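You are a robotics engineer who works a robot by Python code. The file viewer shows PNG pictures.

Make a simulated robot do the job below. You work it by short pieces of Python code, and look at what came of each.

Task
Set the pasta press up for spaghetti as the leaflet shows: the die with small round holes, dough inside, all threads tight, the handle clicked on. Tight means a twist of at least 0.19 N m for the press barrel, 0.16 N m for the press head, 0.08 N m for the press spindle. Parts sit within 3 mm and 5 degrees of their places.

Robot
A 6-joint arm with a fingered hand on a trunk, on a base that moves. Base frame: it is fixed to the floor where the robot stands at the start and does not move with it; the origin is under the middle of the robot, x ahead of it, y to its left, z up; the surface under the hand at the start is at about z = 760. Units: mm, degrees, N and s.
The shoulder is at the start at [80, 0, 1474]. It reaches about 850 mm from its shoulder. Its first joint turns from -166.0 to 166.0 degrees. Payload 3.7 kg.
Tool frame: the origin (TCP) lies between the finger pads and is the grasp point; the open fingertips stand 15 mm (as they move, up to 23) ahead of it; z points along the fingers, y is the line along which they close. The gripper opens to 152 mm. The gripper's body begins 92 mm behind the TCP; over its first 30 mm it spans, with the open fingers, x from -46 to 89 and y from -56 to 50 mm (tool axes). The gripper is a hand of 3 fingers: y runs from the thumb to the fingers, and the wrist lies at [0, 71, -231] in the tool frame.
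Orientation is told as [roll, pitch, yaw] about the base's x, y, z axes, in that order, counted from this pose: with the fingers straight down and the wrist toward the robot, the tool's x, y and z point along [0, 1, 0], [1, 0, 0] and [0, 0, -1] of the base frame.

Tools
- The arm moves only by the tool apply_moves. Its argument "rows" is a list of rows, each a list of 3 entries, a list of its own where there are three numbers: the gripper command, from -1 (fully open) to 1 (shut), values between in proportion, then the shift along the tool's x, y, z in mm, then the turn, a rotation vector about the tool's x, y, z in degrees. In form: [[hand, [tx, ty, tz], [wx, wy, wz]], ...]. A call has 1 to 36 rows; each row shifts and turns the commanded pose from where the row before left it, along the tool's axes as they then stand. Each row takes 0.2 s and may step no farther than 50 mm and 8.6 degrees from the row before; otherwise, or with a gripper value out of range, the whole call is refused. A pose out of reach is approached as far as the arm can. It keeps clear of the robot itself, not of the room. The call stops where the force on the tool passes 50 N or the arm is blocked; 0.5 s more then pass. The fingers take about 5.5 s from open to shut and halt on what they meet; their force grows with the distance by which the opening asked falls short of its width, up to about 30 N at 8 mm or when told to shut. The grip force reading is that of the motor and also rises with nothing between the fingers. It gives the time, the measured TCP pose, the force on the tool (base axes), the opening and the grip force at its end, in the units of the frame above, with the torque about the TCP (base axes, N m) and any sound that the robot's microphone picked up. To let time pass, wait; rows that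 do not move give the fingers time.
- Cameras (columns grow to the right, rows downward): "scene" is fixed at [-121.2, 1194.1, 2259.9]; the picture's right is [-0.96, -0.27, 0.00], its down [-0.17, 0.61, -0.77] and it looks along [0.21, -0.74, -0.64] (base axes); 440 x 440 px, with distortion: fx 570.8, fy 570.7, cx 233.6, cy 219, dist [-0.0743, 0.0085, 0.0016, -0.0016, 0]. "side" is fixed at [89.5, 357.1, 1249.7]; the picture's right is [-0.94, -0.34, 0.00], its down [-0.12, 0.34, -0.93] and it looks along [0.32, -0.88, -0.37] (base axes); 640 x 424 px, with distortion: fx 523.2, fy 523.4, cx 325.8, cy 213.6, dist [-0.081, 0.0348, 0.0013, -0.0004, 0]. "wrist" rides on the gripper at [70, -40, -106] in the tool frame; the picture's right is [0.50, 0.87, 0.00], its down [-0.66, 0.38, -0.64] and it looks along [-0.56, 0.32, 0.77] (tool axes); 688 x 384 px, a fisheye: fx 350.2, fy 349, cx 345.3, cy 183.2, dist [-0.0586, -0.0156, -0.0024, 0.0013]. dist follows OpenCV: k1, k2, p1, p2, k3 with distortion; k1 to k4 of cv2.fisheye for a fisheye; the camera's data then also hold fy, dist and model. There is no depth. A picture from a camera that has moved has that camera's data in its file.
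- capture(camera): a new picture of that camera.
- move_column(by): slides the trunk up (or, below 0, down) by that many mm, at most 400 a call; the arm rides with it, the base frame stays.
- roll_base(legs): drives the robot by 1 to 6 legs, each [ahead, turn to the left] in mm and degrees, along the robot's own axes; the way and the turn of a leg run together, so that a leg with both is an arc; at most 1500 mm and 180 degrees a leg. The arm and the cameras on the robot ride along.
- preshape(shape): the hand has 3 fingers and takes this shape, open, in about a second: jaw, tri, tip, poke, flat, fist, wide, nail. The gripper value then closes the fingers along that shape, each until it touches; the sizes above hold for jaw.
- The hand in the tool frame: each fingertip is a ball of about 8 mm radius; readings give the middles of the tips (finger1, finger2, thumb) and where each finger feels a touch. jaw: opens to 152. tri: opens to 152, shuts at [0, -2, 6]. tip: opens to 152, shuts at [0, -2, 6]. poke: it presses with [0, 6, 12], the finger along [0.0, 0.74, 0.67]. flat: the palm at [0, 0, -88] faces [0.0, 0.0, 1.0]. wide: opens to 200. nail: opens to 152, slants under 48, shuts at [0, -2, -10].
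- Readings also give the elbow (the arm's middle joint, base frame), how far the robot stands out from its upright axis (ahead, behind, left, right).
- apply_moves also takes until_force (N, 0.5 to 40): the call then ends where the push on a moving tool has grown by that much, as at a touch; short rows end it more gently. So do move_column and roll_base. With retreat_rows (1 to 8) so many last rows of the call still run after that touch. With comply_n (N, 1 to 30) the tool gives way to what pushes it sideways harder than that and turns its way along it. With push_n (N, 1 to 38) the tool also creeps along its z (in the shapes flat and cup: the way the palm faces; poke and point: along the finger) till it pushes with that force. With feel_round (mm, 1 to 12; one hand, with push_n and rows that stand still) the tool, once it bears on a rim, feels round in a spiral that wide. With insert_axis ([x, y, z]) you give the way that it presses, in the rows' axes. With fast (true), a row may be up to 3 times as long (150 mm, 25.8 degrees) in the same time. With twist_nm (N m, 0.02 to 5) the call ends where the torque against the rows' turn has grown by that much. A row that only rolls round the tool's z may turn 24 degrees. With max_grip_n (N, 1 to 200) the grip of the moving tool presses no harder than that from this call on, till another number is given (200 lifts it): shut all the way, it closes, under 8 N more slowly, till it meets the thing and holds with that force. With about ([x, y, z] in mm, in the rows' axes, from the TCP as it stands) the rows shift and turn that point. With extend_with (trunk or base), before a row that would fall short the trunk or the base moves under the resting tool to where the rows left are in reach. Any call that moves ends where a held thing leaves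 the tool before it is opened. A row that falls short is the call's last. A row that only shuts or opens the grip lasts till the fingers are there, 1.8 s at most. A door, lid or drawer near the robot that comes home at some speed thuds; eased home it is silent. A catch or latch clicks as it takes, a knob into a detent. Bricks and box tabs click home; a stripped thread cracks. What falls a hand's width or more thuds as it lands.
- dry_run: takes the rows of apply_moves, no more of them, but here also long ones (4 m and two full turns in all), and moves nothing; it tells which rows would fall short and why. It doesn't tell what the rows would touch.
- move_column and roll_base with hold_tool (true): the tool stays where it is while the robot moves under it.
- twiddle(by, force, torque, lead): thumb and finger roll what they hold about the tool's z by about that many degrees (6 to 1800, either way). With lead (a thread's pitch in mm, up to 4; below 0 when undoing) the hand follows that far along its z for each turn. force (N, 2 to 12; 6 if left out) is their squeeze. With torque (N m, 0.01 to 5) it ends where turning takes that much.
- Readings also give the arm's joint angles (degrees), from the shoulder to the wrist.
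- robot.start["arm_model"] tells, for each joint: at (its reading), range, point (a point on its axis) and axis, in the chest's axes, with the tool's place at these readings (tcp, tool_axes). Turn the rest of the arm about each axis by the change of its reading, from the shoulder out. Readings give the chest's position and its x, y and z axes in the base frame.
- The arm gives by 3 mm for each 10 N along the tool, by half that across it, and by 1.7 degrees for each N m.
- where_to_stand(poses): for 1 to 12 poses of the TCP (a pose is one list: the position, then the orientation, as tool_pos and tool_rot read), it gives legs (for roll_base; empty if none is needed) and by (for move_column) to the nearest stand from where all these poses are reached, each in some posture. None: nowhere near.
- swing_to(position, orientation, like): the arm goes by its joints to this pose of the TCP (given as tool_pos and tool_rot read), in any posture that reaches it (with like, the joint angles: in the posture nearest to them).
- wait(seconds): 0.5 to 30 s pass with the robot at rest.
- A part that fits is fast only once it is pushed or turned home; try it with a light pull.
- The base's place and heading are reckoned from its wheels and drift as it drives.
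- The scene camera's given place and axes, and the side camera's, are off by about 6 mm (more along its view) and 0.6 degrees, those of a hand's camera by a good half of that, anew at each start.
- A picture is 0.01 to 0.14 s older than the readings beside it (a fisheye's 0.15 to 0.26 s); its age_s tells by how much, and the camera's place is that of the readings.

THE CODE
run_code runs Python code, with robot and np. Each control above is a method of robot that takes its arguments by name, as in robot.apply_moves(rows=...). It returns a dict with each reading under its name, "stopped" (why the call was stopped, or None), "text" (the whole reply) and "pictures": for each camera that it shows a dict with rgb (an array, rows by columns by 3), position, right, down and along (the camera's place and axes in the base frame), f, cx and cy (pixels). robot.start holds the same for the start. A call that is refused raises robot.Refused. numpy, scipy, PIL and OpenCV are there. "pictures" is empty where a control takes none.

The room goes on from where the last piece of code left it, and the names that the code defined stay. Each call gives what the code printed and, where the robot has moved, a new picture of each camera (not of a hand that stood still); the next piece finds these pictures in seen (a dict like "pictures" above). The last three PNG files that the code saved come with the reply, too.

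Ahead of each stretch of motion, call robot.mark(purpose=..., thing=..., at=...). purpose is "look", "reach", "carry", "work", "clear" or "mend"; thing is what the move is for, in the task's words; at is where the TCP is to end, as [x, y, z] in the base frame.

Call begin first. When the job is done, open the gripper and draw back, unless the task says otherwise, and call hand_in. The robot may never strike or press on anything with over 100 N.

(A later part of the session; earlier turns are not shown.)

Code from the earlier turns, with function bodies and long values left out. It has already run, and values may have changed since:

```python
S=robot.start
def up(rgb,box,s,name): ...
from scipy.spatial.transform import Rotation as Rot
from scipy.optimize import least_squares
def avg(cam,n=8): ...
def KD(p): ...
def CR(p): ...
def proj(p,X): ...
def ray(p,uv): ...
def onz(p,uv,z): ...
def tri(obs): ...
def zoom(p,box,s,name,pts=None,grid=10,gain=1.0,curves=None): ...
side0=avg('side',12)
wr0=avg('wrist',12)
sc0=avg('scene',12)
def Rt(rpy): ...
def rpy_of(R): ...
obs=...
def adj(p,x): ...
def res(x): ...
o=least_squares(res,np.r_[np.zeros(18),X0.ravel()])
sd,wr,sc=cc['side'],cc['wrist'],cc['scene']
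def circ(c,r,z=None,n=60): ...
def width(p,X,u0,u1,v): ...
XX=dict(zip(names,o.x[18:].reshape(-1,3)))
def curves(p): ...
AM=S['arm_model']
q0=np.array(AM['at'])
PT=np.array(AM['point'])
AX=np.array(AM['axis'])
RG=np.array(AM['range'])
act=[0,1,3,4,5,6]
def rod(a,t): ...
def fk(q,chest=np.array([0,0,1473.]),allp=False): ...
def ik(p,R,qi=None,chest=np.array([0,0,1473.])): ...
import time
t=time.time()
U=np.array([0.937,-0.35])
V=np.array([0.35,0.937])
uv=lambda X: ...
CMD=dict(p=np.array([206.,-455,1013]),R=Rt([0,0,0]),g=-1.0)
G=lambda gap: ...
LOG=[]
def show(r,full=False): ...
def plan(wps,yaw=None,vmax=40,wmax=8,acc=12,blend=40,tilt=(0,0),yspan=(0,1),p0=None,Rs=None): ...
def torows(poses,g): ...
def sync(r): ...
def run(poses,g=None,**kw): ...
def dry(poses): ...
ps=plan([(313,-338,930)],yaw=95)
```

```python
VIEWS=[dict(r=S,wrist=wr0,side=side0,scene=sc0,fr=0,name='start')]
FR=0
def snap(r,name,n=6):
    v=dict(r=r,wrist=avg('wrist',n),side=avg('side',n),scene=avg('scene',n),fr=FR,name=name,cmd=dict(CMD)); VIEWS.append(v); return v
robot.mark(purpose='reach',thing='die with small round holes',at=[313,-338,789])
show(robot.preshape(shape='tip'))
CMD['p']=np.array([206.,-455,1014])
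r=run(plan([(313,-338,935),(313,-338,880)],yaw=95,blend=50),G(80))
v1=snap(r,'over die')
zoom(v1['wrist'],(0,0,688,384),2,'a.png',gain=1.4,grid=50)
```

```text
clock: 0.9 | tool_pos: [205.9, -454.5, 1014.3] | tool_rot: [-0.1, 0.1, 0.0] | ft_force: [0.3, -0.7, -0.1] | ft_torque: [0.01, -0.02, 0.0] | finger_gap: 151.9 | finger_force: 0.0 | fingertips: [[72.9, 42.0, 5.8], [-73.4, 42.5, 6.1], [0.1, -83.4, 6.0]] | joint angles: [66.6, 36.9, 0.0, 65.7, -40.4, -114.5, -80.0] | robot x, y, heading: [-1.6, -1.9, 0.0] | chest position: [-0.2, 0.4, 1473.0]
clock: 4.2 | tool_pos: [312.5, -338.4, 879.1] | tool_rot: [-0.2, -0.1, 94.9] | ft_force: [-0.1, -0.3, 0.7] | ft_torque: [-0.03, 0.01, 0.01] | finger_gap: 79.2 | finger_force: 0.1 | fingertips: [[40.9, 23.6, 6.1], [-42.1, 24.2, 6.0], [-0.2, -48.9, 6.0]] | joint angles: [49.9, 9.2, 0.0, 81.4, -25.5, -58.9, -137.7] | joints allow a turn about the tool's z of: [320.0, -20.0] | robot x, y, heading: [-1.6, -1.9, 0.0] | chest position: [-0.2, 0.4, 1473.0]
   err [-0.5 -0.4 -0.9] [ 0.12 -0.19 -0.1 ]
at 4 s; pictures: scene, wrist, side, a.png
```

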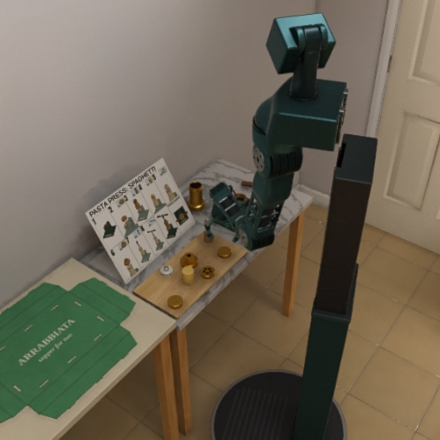

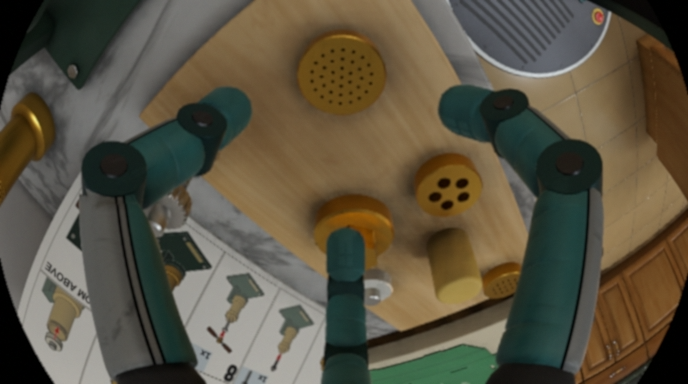

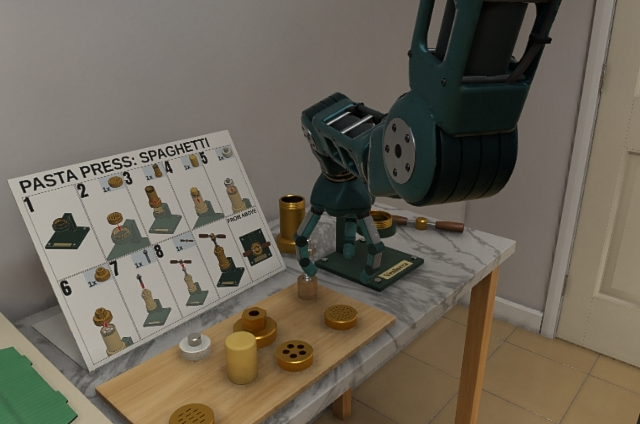

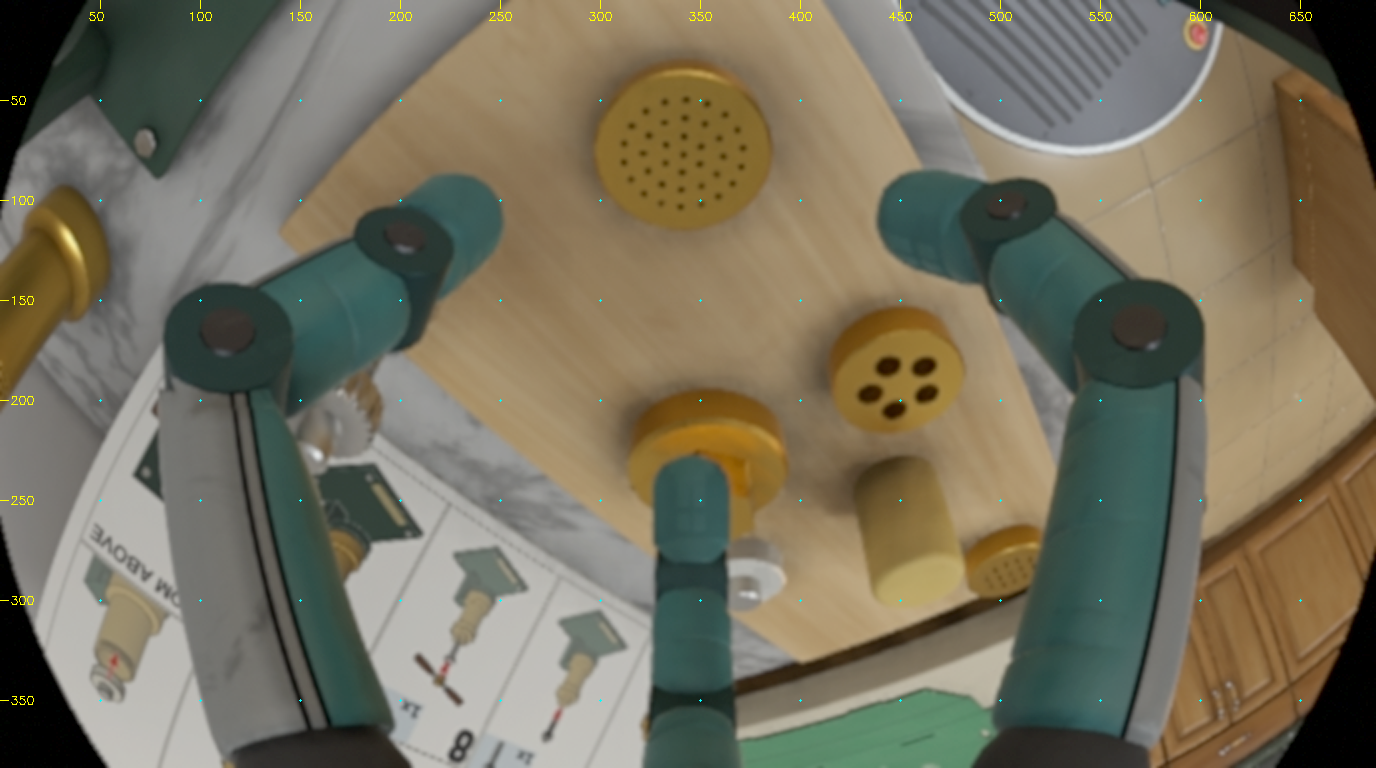

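```python
for v in VIEWS:
    R=Rt(v['r']['tool_rot']); p=np.array(v['r']['tool_pos']); w=v['wrist']
    print(R.T@(w['position']-p),(CR(w)@R).round(4).tolist(), fk(v['r']['joint angles'],np.array(v['r']['chest position']))[0].round(1))
zoom(v1['wrist'],(280,20,540,320),5,'a.png',gain=1.4)
zoom(v1['wrist'],(50,50,270,250),6,'b.png',gain=1.4)
zoom(v1['side'],(280,190,410,310),9,'c.png',gain=1.8,pts=proj(sd,np.array(r['fingertips'])@Rt(r['tool_rot']).T+r['tool_pos']))
```

```text
[  70.81762809  -40.48232543 -104.55326336] [[0.5013, 0.8653, -0.0022], [-0.6631, 0.3825, -0.6434], [-0.5559, 0.324, 0.7655]] [ 206.3 -455.  1013.5]
[  69.93966984  -40.25643013 -106.61520724] [[0.4986, 0.8668, -0.0029], [-0.6653, 0.3805, -0.6423], [-0.5557, 0.3222, 0.7664]] [ 312.3 -338.1  878.8]
at 4 s; pictures: a.png, b.png, c.png
```

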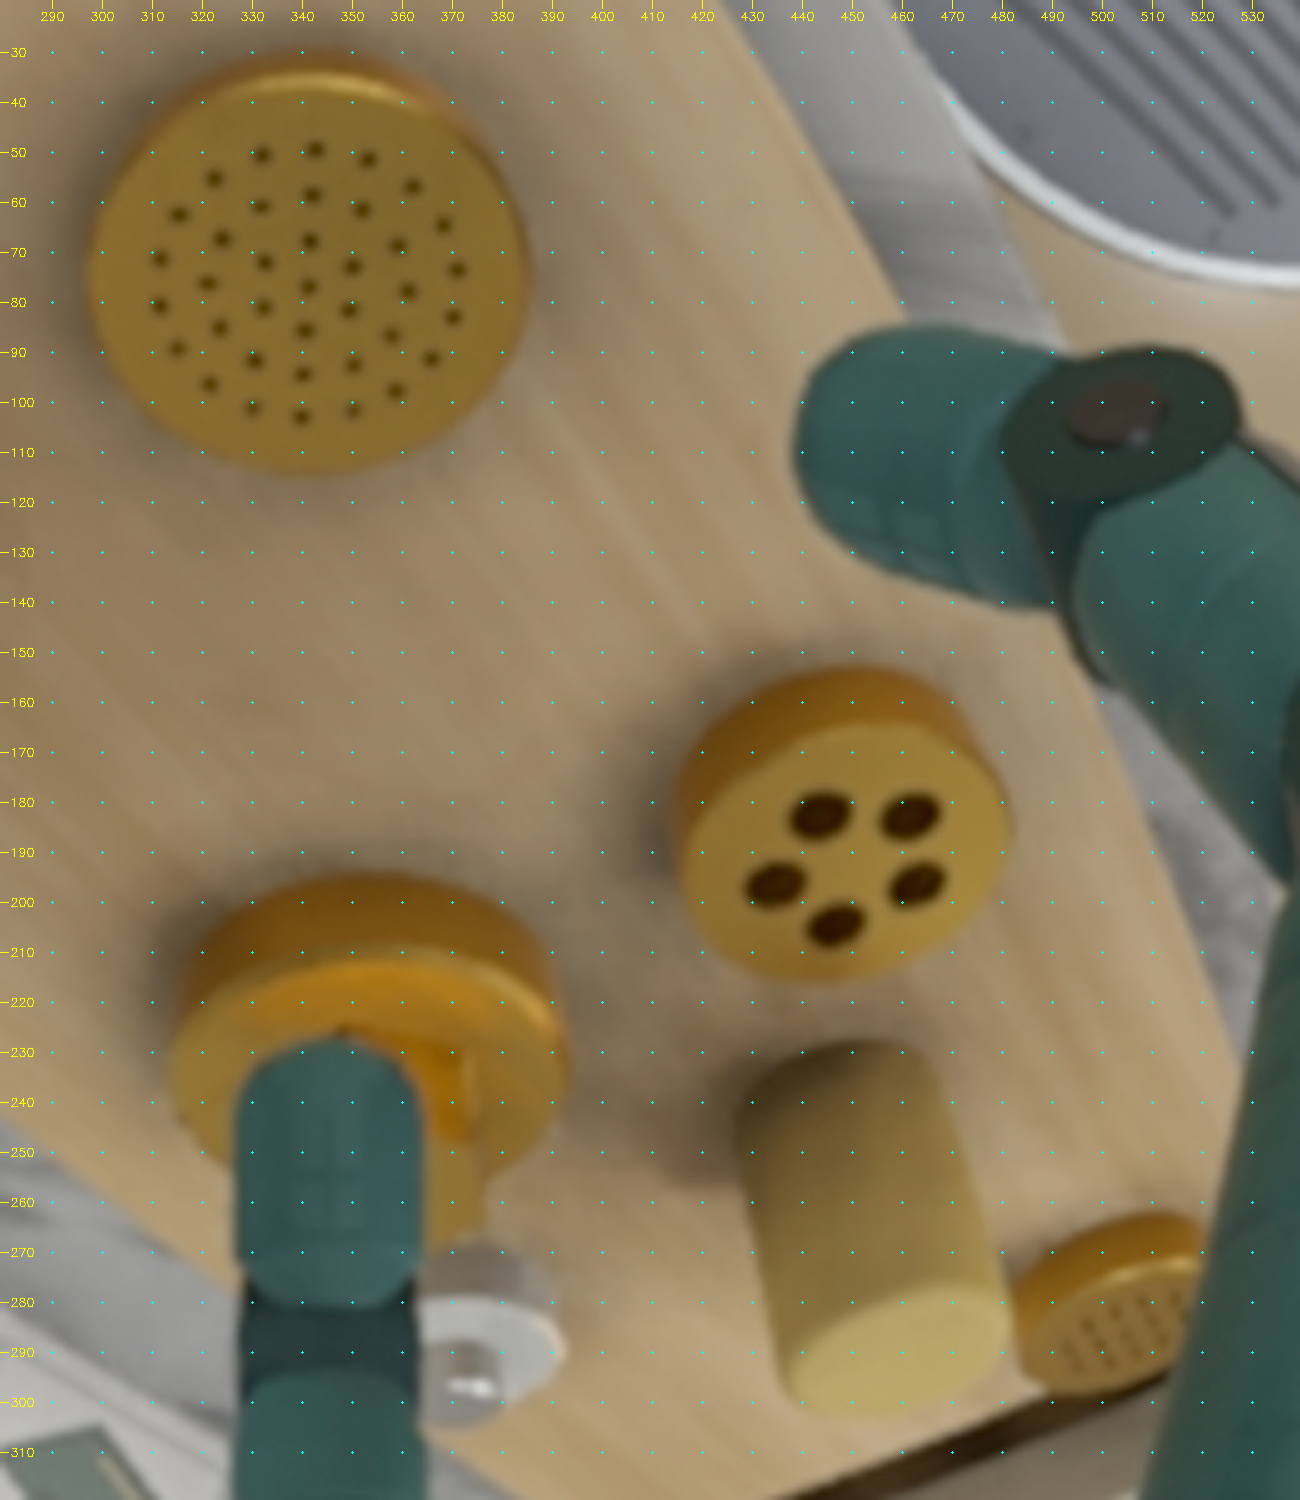

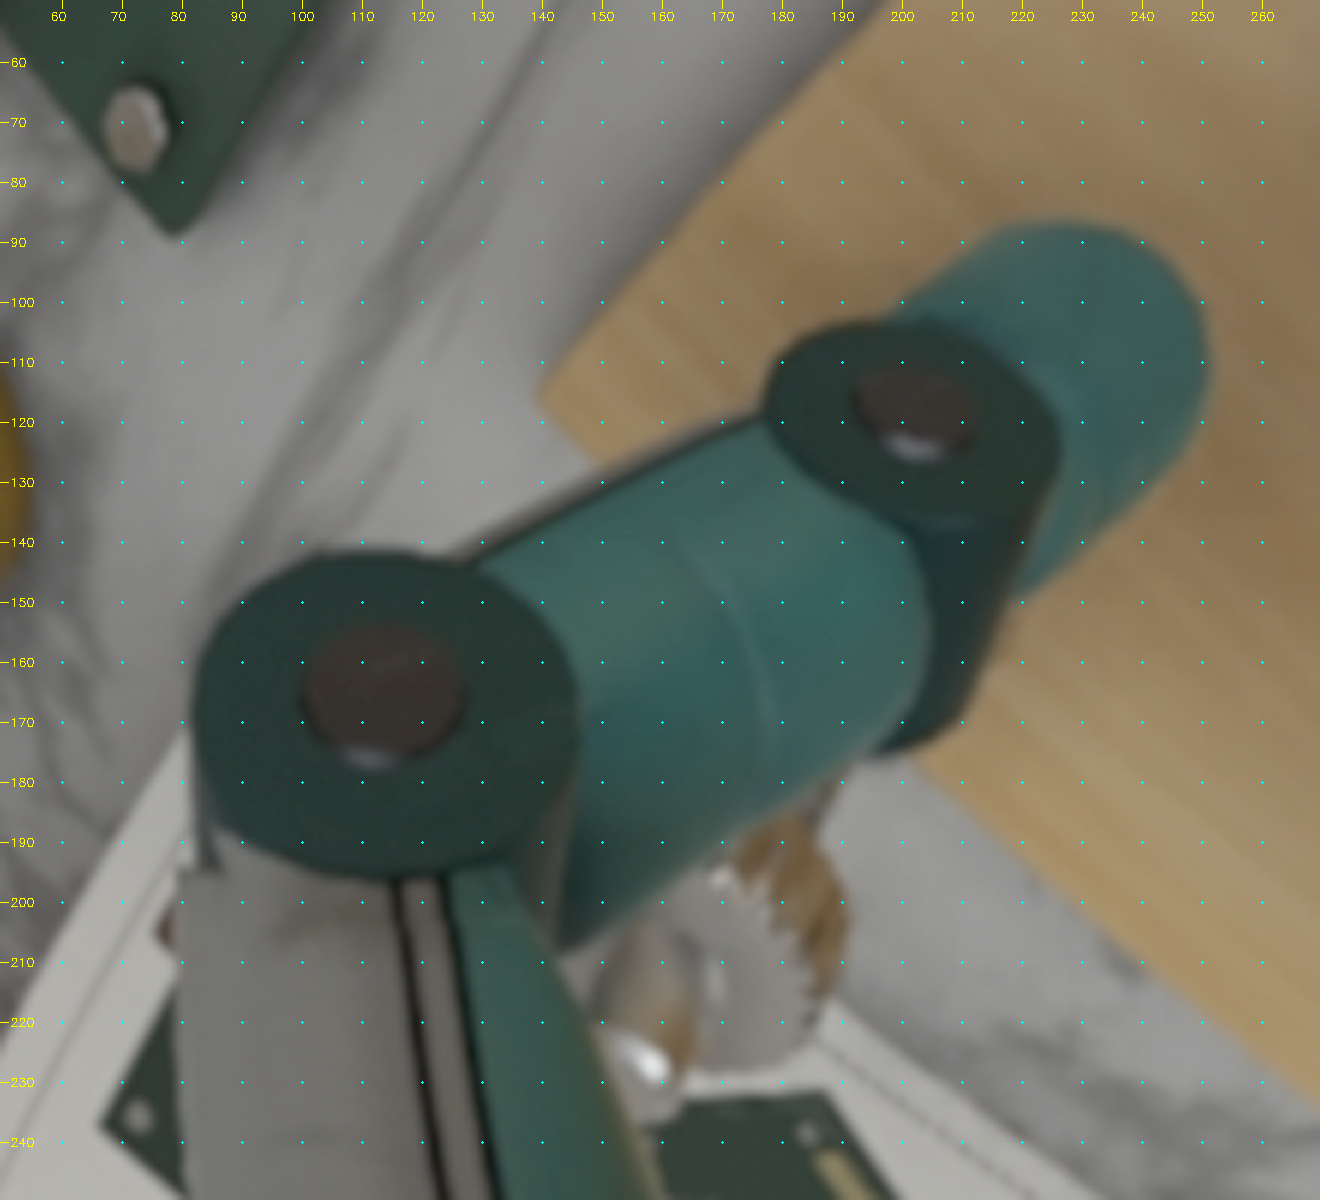

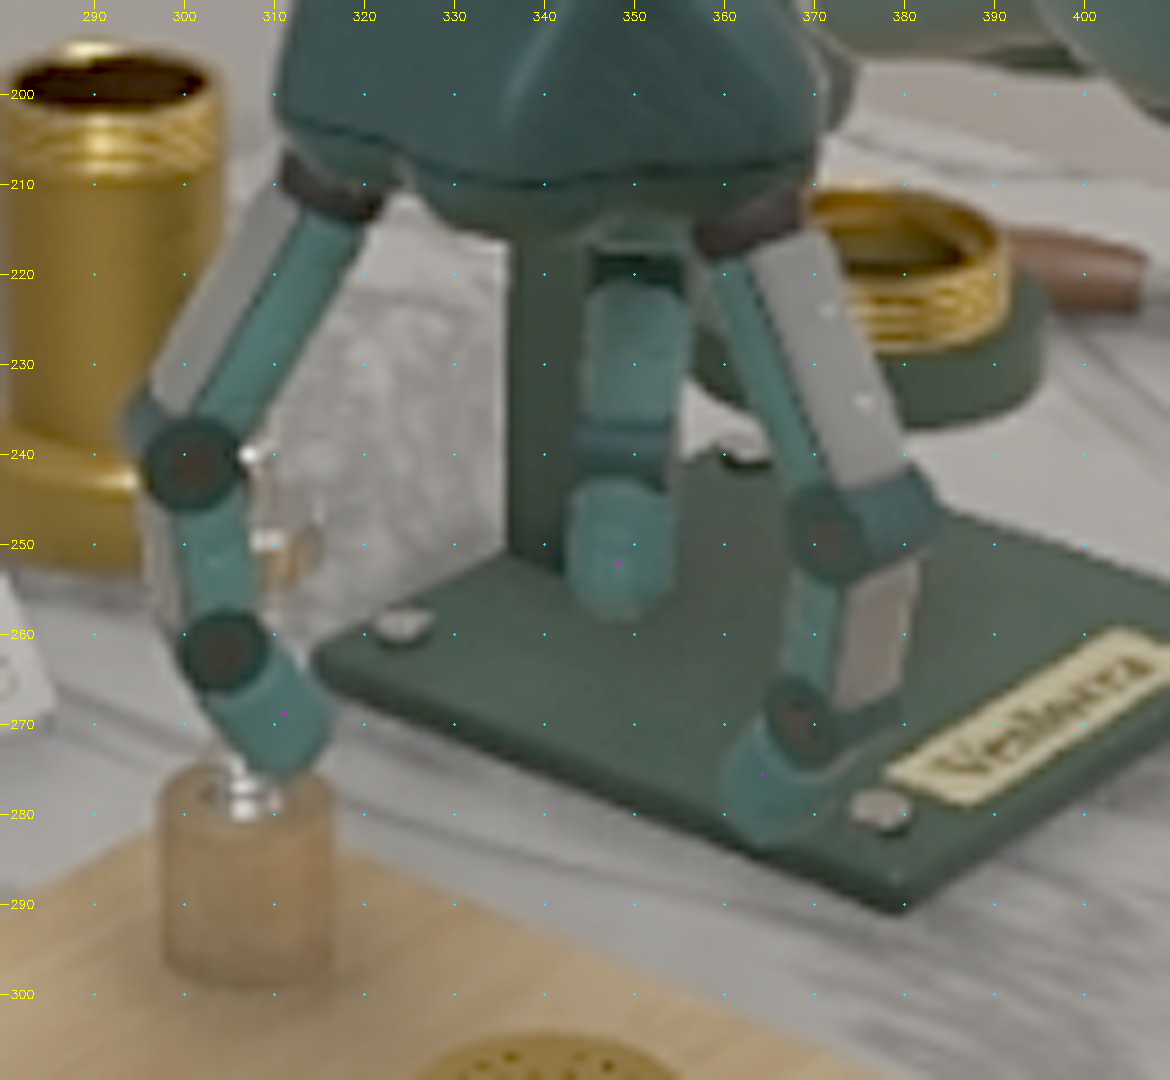

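```python
from scipy.ndimage import map_coordinates, gaussian_filter
def toolpose(r):
    p=np.array(r['tool_pos'],float); R=Rt(r['tool_rot'])
    A=np.array(r['chest axes']).T; pf,Rf=fk(r['joint angles'],np.zeros(3)); pf=A@pf+r['chest position']; Rf=A@Rf
    return (p+pf)/2,Rot.from_matrix([R,Rf]).mean().as_matrix()
HE_p=np.array([70.3,-40.4,-105.7]); HE_R=CR(dict(right=[0.5,0.866,-0.0025],down=[-0.6642,0.3815,-0.6428],along=[-0.5558,0.3231,0.766]))
def edges(p,uv,nrm,w=2.5):
    im=p['rgb'].astype(float); t=np.arange(-w-1,w+1.01,0.1); out=[]
    for a,n in zip(uv,nrm):
        xy=a+t[:,None]*n; pr=np.stack([map_coordinates(im[...,c],[xy[:,1],xy[:,0]],order=1,mode='nearest') for c in range(3)],1)
        g=np.linalg.norm(pr[20:]-pr[:-20],axis=1); i=np.argmax(g); out.append(a+t[10+i]*n)
    return np.array(out)
PAR={}; PRI={}
def addpar(k,v,s):
    if k not in PAR: PAR[k]=np.array(v,float); PRI[k]=(np.array(v,float),np.array(s,float))
addpar('side',np.zeros(6),[5]*3+[.4]*3); addpar('scene',np.zeros(6),[5]*3+[.4]*3); addpar('he',np.zeros(6),[2.5]*3+[.25]*3); addpar('tipr',[9,0],[1,1])
def frameT(Pm,fr):
    if fr==0: return np.eye(3),np.zeros(3)
    x=Pm['fr%d'%fr]; R=rod(np.array([0,0,1.]),np.radians(x[2])); c=np.array([320,-500,0.]); return R,c-R@c+np.r_[x[:2],0]
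def vpose(Pm,i):
    v=VIEWS[i]
    if 'tp' not in v: v['tp']=toolpose(v['r'])
    p,R=v['tp']; x=Pm.get('v%d'%i,np.zeros(6)); A,t=frameT(Pm,v['fr'])
    return A@(p+x[:3])+t,A@Rot.from_rotvec(np.radians(x[3:])).as_matrix()@R
def camof(Pm,i,c):
    if c!='wrist': return adj(VIEWS[i][c],Pm[c])
    p,R=vpose(Pm,i); q=dict(VIEWS[i]['wrist']); h=Pm['he']
    q['position']=p+R@(HE_p+h[:3]); q['right'],q['down'],q['along']=HE_R@Rot.from_rotvec(np.radians(h[3:])).as_matrix().T@R.T; return q
POBS=[];TOBS=[]
def addpt(k,i,c,uv,s=0.4,X=None):
    addpar('X'+k,XX[k] if X is None and 'X'+k not in PAR else (X if X is not None else PAR['X'+k]),[300]*3); POBS.append((k,i,c,np.array(uv,float),s))
for k,ob in obs.items():
    for c,u_ in ob.items(): addpt(k,0,c,u_,1.0 if k in('ring','hub','spindle','piston','boardc') else 0.4)
def tipsw(Pm,i):
    p,R=vpose(Pm,i); return (np.array(VIEWS[i]['r']['fingertips'])+[0,0,Pm['tipr'][1]])@R.T+p
def addtip(i,c,j,a0,a1,n=8,w=3):
    cam=camof(PAR,i,c); X=tipsw(PAR,i)[j]; d=X-cam['position']; L=np.linalg.norm(d); d/=L
    e1=np.array(cam['right'])-d*(d@cam['right']); e1/=np.linalg.norm(e1); e2=np.cross(d,e1); a=np.radians(np.linspace(a0,a1,n))
    u_=proj(cam,X+PAR['tipr'][0]*(np.cos(a)[:,None]*e1+np.sin(a)[:,None]*e2)); nr=u_-proj(cam,X); nr/=np.linalg.norm(nr,axis=1)[:,None]
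    e=edges(cam,u_,nr,w); TOBS.append((i,c,j,e)); return e
def solve(verbose=True):
    ks=list(PAR); sz=np.cumsum([0]+[len(PAR[k]) for k in ks])
    def f(x):
        Pm={k:x[a:b] for k,a,b in zip(ks,sz,sz[1:])}; C={}
        def cam(i,c):
            key=(i if c=='wrist' else 0,c)
            if key not in C: C[key]=camof(Pm,*key)
            return C[key]
        r=[(proj(cam(i,c),Pm['X'+k])[0]-u_)/s for k,i,c,u_,s in POBS]
        for i,c,j,e in TOBS:
            q=cam(i,c); d=ray(q,e); X=tipsw(Pm,i)[j]-q['position']
            r.append((np.linalg.norm(np.cross(d,X),axis=1)-Pm['tipr'][0])/(0.7 if c=='wrist' else 1.0))
        r+=[(Pm[k]-PRI[k][0])/PRI[k][1] for k in ks]
        return np.concatenate(r)
    s=least_squares(f,np.concatenate([PAR[k] for k in ks]),loss='soft_l1',f_scale=2,max_nfev=12,x_scale='jac')
    sig=np.sqrt(np.diag(np.linalg.inv(s.jac.T@s.jac)))
    for k,a,b in zip(ks,sz,sz[1:]):
        PAR[k]=s.x[a:b]
        if verbose: print(k,PAR[k].round(2),'+-',sig[a:b].round(1))
    print('cost',s.cost,len(s.fun)-len(s.x))
    for (k,i,c,u_,s_),e in zip(POBS,s.fun[:2*len(POBS)].reshape(-1,2)):
        if np.abs(e).max()>2.2: print('  outlier',k,i,c,(e*s_).round(1))
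for k,u_,s in [('boltC',(71.6,71.3),.6),('die',(341.3,76.9),.3),('die5',(449.9,193),.4),('dough',(459.7,290.3),.7),('piston',(371.5,300.3),1),('spindle',(155,229.5),2)]: addpt(k,1,'wrist',u_,s)
addpt('bc2',0,'wrist',(499.3,123.3),.7,X=[410,-450,772]); addpt('bc2',1,'wrist',(139.3,116),.7)
for i,j,e in [(1,0,[(438.2,110),(441,97),(448,88.5),(441,122)]),(1,2,[(251.3,110),(248.5,98),(241,89.5),(247.5,124)]),(1,1,[(346,227),(335,230.5),(328,238),(357,232),(363,241)]),(0,0,[(520.5,73),(523,61),(530,54.3),(540,52)]),(0,2,[(168.3,73),(165.7,62),(159,56),(150,53.7)]),(0,1,[(345.5,270.8),(335,274.5),(330,281),(356,274.5),(361,282)])]: TOBS.append((i,'wrist',j,np.array(e,float)))
PAR['side']=o.x[:6].copy(); PAR['scene']=o.x[12:18].copy()
for j in range(3): addtip(0,'side',j,0,180,w=2)
addtip(1,'side',0,60,200,w=2); addtip(1,'side',1,-20,110,w=2); addtip(1,'side',2,0,180,w=2)
t=time.time(); solve(); print(time.time()-t)
```

```text
side [-1.26 -2.04 -2.13 -0.01  0.16  0.02] +- [2.1 1.5 2.4 0.2 0.1 0.1]
scene [-4.13 -1.28 -1.1  -0.12  0.5  -0.4 ] +- [5.1 4.1 4.7 0.1 0.2 0.1]
he [ 0.   -0.4   2.6   0.03  0.07  0.19] +- [0.5 0.4 1.1 0.1 0.1 0.1]
tipr [8.73 0.15] +- [0.2 0.9]
XboltA [ 290.47 -491.45  774.96] +- [0.7 1.  1.7]
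XboltB [ 244.74 -613.72  772.79] +- [0.8 1.9 2.2]
XboltC [ 414.67 -538.67  774.97] +- [1.2 1.4 1.9]
Xl1 [ 295.5  -513.5   771.21] +- [0.8 1.1 1.7]
Xl2 [ 274.39 -505.53  770.52] +- [0.8 1.1 1.9]
Xl3 [ 242.28 -591.96  769.5 ] +- [0.8 1.6 2.1]
Xl4 [ 263.36 -600.63  770.62] +- [0.8 1.7 2.1]
Xbarrel [ 512.17 -605.55  869.24] +- [1.6 1.7 1.7]
Xhead [ 424.81 -253.01  814.47] +- [0.8 0.9 1.4]
Xhub [ 265.74 -814.16  777.28] +- [2.5 9.5 6.4]
Xleaf [ 480.92 -496.65  763.53] +- [1.3 1.3 1.8]
Xring [ 318.59 -572.82  868.03] +- [1.9 2.8 3.1]
Xpiston [ 488.32 -185.27  798.81] +- [1.4 1.3 1.7]
Xdough [ 395.86 -160.91  830.7 ] +- [0.7 0.9 1.3]
Xdie [ 313.57 -340.32  785.9 ] +- [0.4 0.3 1.3]
Xdie5 [ 342.26 -219.36  787.83] +- [0.5 0.6 1.2]
Xspindle [ 393.97 -396.85  880.63] +- [1.7 1.1 1.7]
Xboardc [ 230.91 -384.63  769.38] +- [ 4.1 19.2 13.2]
Xbc2 [ 417.64 -453.55  781.02] +- [13.8  5.3 16.4]
cost 82.76760616961796 186
  outlier l4 0 scene [-0.9  0.1]
  outlier boltC 1 wrist [-0.8 -2.5]
  outlier dough 1 wrist [-0.7  2.1]
  outlier bc2 0 wrist [ 1.1 -2.2]
1.5027587413787842
at 4 s; pictures: none, as the robot has not moved
```

```python
r=run(plan([(313.8,-340,800)]),G(68))
r=run(plan([(313.8,-340,789)],vmax=4),until_force=3)
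v2=snap(r,'at die')
zoom(v2['wrist'],(220,60,470,290),5,'a.png',gain=1.4)
zoom(v2['side'],(290,260,400,350),10,'b.png',gain=1.6)
```

```text
clock: 5.5 | tool_pos: [313.2, -339.4, 799.4] | tool_rot: [-0.1, -0.3, 94.8] | ft_force: [-0.7, -0.7, 0.8] | ft_torque: [-0.04, 0.0, 0.01] | finger_gap: 66.9 | finger_force: 0.0 | fingertips: [[35.4, 21.1, 5.4], [-36.9, 21.4, 6.6], [0.0, -42.6, 5.9]] | joint angles: [50.1, 14.2, 0.0, 56.1, -34.0, -41.1, -124.6] | joints allow a turn about the tool's z of: [50.0, -20.0] | robot x, y, heading: [-1.6, -1.9, 0.0] | chest position: [-0.3, 0.5, 1473.0]
   err [-0.6  0.6 -0.6] [ 0.31 -0.07 -0.2 ]
clock: 6.7 | tool_pos: [313.1, -340.4, 788.5] | tool_rot: [-0.1, -0.3, 94.8] | ft_force: [-0.4, 0.1, 0.9] | ft_torque: [0.0, 0.04, 0.01] | finger_gap: 67.4 | finger_force: 0.1 | fingertips: [[36.4, 20.6, 6.2], [-36.9, 21.4, 6.6], [0.0, -42.6, 5.9]] | touch: [[37.8, 19.5, 16.2], -, -] | joint angles: [50.0, 15.8, 0.0, 50.8, -36.6, -38.3, -121.2] | joints allow a turn about the tool's z of: [40.0, -20.0] | robot x, y, heading: [-1.6, -1.9, 0.0] | chest position: [-0.3, 0.7, 1473.1]
   err [-0.7 -0.4 -0.5] [ 0.31 -0.07 -0.2 ]
at 7 s; pictures: scene, wrist, side, a.png, b.png
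```

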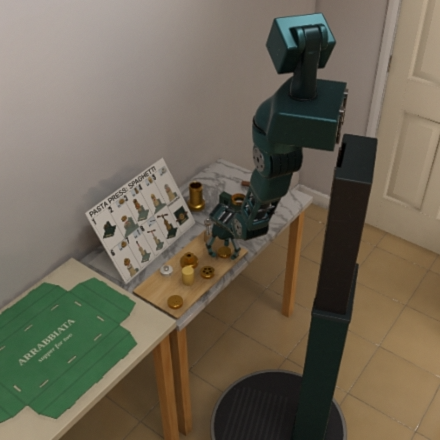

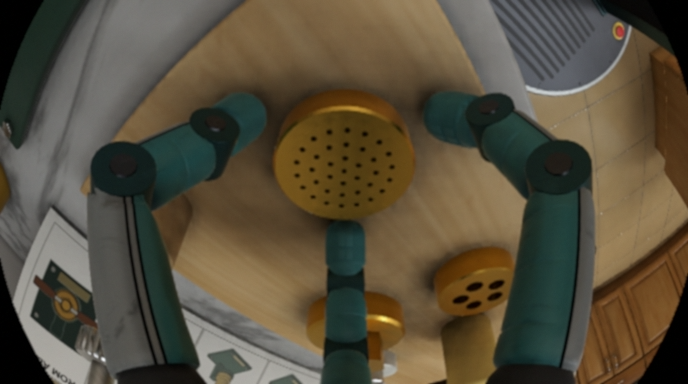

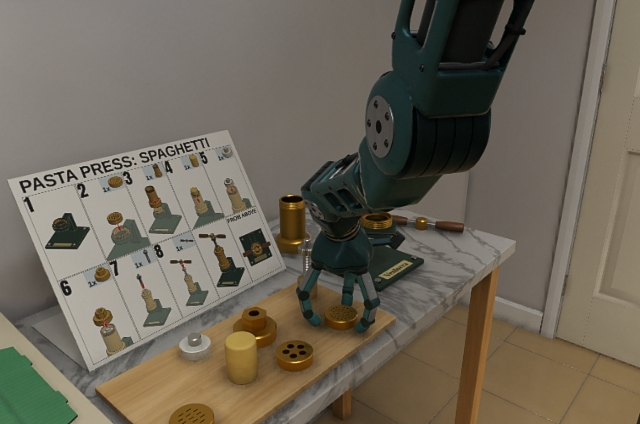

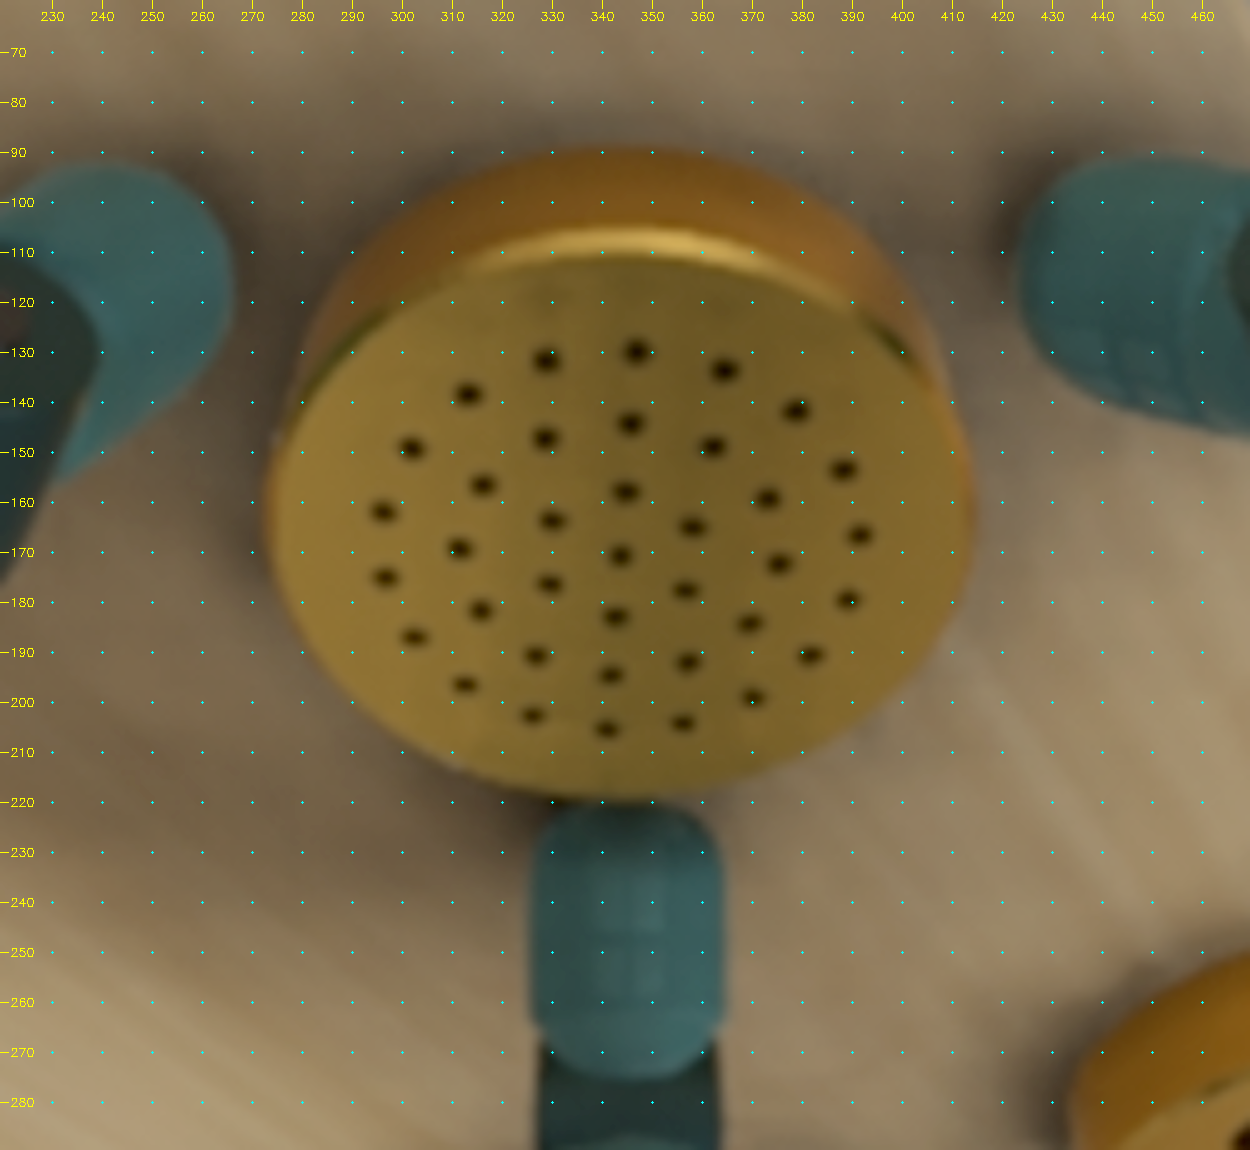

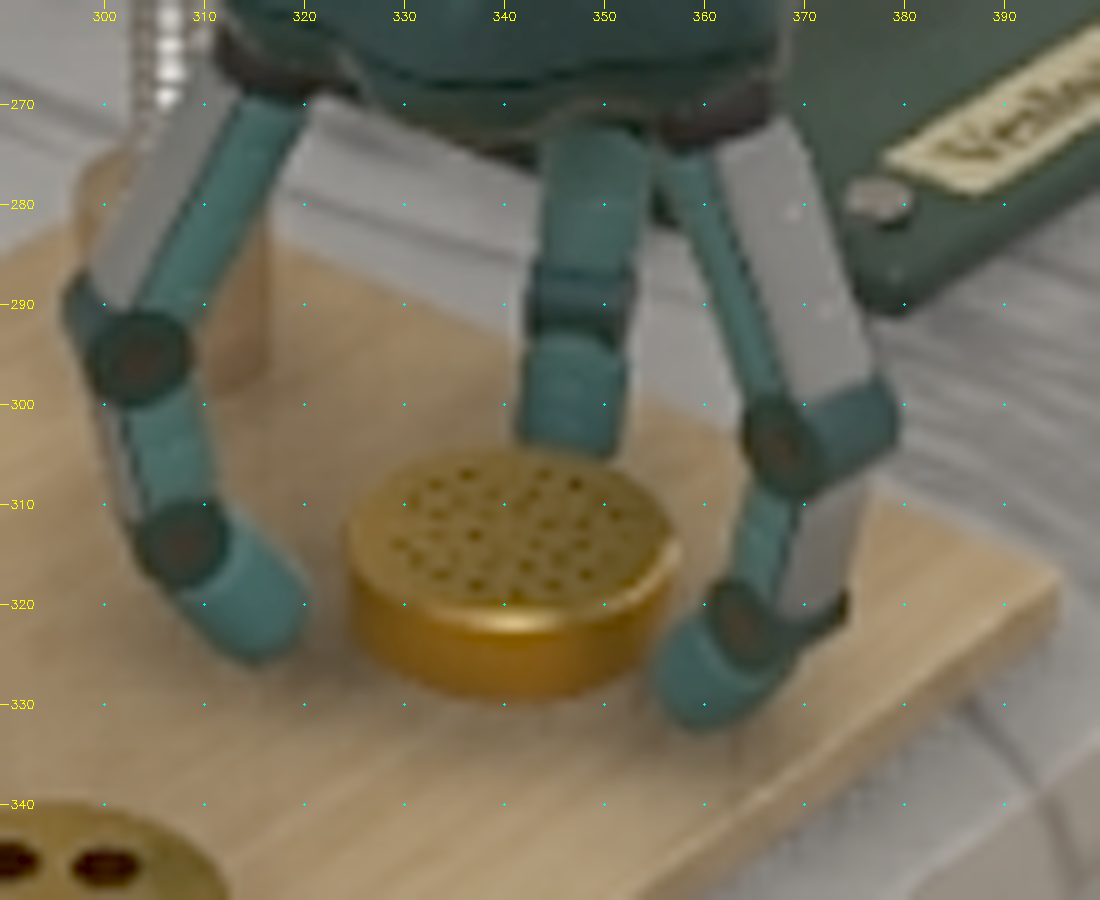

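```python
def grip(g,n=2,**kw): return run([(CMD['p'],CMD['R'])]*n,g,**kw)
r=grip(1.0,2,max_grip_n=15)
v3=snap(r,'die gripped',3)
if 50<r['finger_gap']<58:
    robot.mark(purpose='carry',thing='die with small round holes',at=[319,-572,878])
    r=run(plan([(313.8,-340,925)],vmax=30,acc=6))
    v4=snap(r,'die lifted')
```

```text
clock: 8.0 | tool_pos: [313.1, -340.3, 788.1] | tool_rot: [-0.1, -0.3, 94.8] | ft_force: [0.4, -0.4, 0.1] | mean force: [-0.26, 0.38, 1.68] | ft_torque: [0.01, -0.06, 0.01] | finger_gap: 48.2 | finger_force: 15.1 | fingertips: [[26.9, 15.9, 6.3], [-28.2, 15.4, 6.2], [0.0, -32.7, 6.2]] | touch: [[23.6, 12.3, 6.9], [-23.8, 13.0, 7.6], [-1.2, -27.0, 6.2]] | joint angles: [50.0, 15.7, 0.0, 50.8, -36.6, -38.2, -121.2] | joints allow a turn about the tool's z of: [40.0, -20.0] | robot x, y, heading: [-1.6, -1.9, 0.0] | chest position: [-0.2, 0.5, 1473.0]
   err [-0.7 -0.3 -0.9] [ 0.31 -0.07 -0.2 ]
at 8 s; pictures: scene, wrist, side
```

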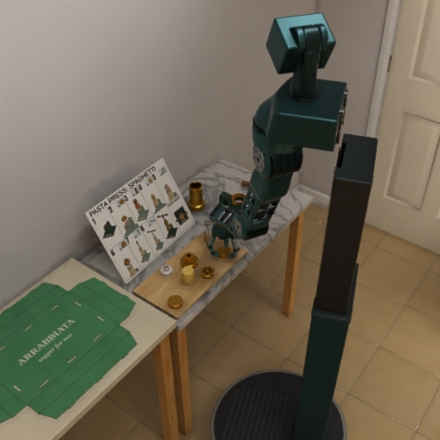

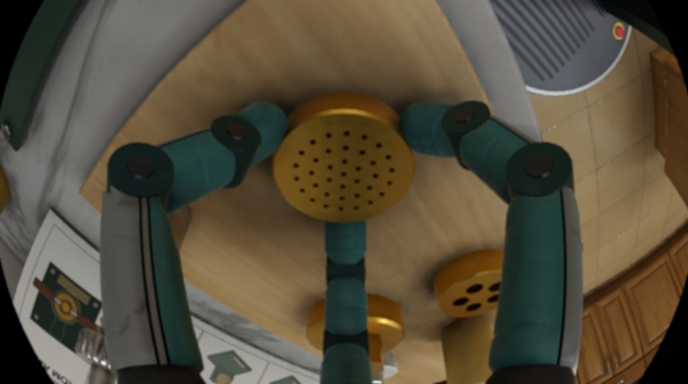

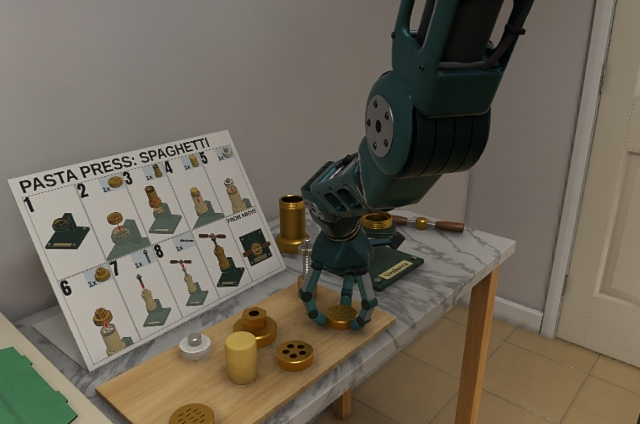

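```python
robot.mark(purpose='carry',thing='die with small round holes',at=[319,-572,878])
r=run(plan([(313.8,-340,925),(316,-450,925)],yaw=90,vmax=30,acc=6,blend=80))
v4=snap(r,'die lifted')
```

```text
clock: 10.9 | tool_pos: [315.4, -451.6, 922.4] | tool_rot: [0.2, -0.2, 90.0] | ft_force: [0.1, -0.3, -1.9] | ft_torque: [0.0, 0.02, 0.04] | finger_gap: 48.8 | finger_force: 15.0 | fingertips: [[26.9, 15.9, 6.3], [-28.2, 15.4, 6.2], [0.0, -32.7, 6.2]] | touch: [[22.9, 13.0, 5.4], [-22.8, 13.6, 6.4], [-0.8, -27.5, 6.2]] | joint angles: [58.3, 26.9, 0.0, 64.0, -23.6, -57.9, -141.6] | joints allow a turn about the tool's z of: [60.0, -20.0] | robot x, y, heading: [-1.6, -1.9, 0.0] | chest position: [-0.0, 0.1, 1473.0]
   err [-0.6 -1.6 -2.6] [0.2 0.2 0. ]
at 11 s; pictures: scene, wrist, side
```

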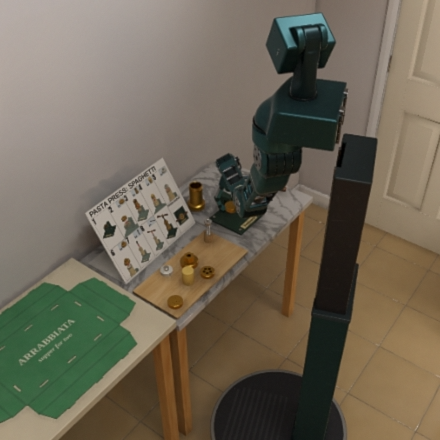

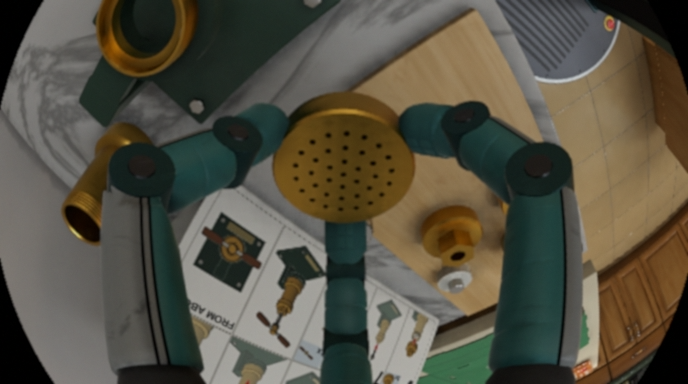

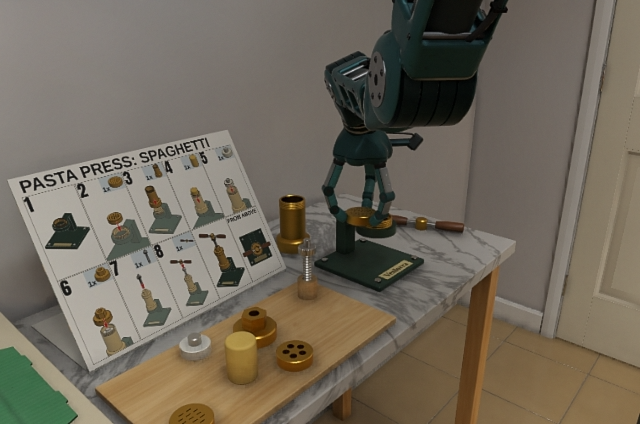

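```python
r=show(robot.roll_base(legs=[[0,-85],[212,0]],hold_tool=True),True); print(r['stopped'])
sync(r); FR=1
v5=snap(r,'after drive')
```

```text
clock: 27.9 | tool_pos: [305.6, -459.1, 923.9] | tool_rot: [0.1, -0.1, 89.0] | ft_force: [-0.1, -0.3, -2.2] | ft_torque: [0.01, -0.01, 0.0] | finger_gap: 48.8 | finger_force: 15.2 | shape: tip | fingertips: [[26.9, 15.9, 6.3], [-28.2, 15.4, 6.2], [0.2, -31.7, 6.2]] | touch: [[23.2, 13.1, 6.1], [-22.9, 12.9, 6.4], [-0.9, -26.7, 5.5]] | joint angles: [-64.6, -1.1, 0.0, 103.6, -37.6, -88.4, -112.0] | elbow: [60.3, -304.1, 1130.9] | trunk travel left (down, up): [-834.0, 6.0] | robot x, y, heading: [24.6, -215.9, -84.0] | stands out: [351.0, 268.0, 325.0, 304.0] | chest position: [23.6, -214.4, 1473.3] | chest axes: [[0.1084, -0.9941, -0.0002], [0.9941, 0.1084, -0.0002], [0.0003, -0.0002, 1.0]]
None
at 28 s; pictures: scene, wrist, side
```

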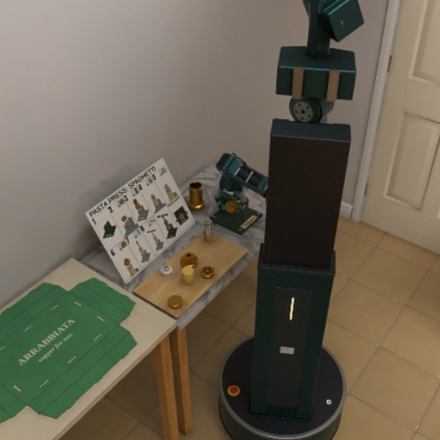

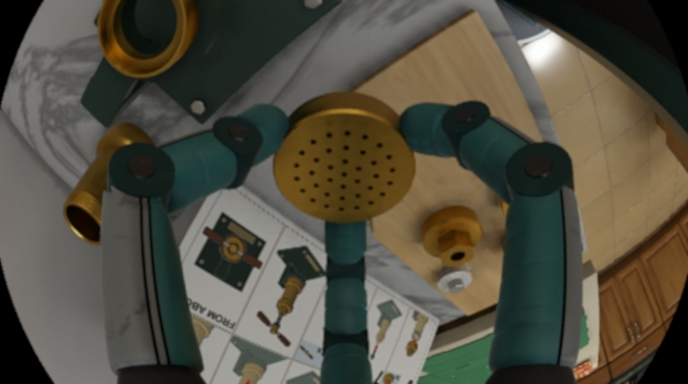

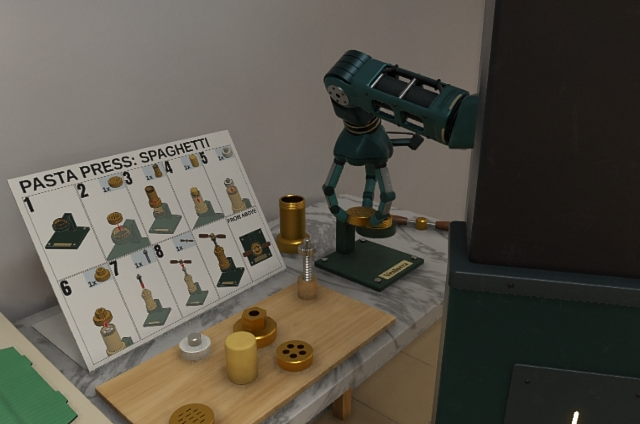

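```python
print(toolpose(v5['r'])[0],v5['r']['tool_pos'],v5['wrist']['position'],v4['wrist']['position'])
zoom(v4['wrist'],(50,0,350,250),5,'a.png',gain=1.5)
zoom(v4['wrist'],(380,0,560,310),4,'b.png',gain=1.5)
zoom(v4['wrist'],(85,0,215,125),10,'c.png',gain=1.7)
```

```text
[ 305.64083035 -459.47647137  923.46664221] [305.6, -459.1, 923.9] [ 236.2 -498.9 1029.1] [ 244.6 -491.4 1028.8]
at 28 s; pictures: a.png, b.png, c.png
```

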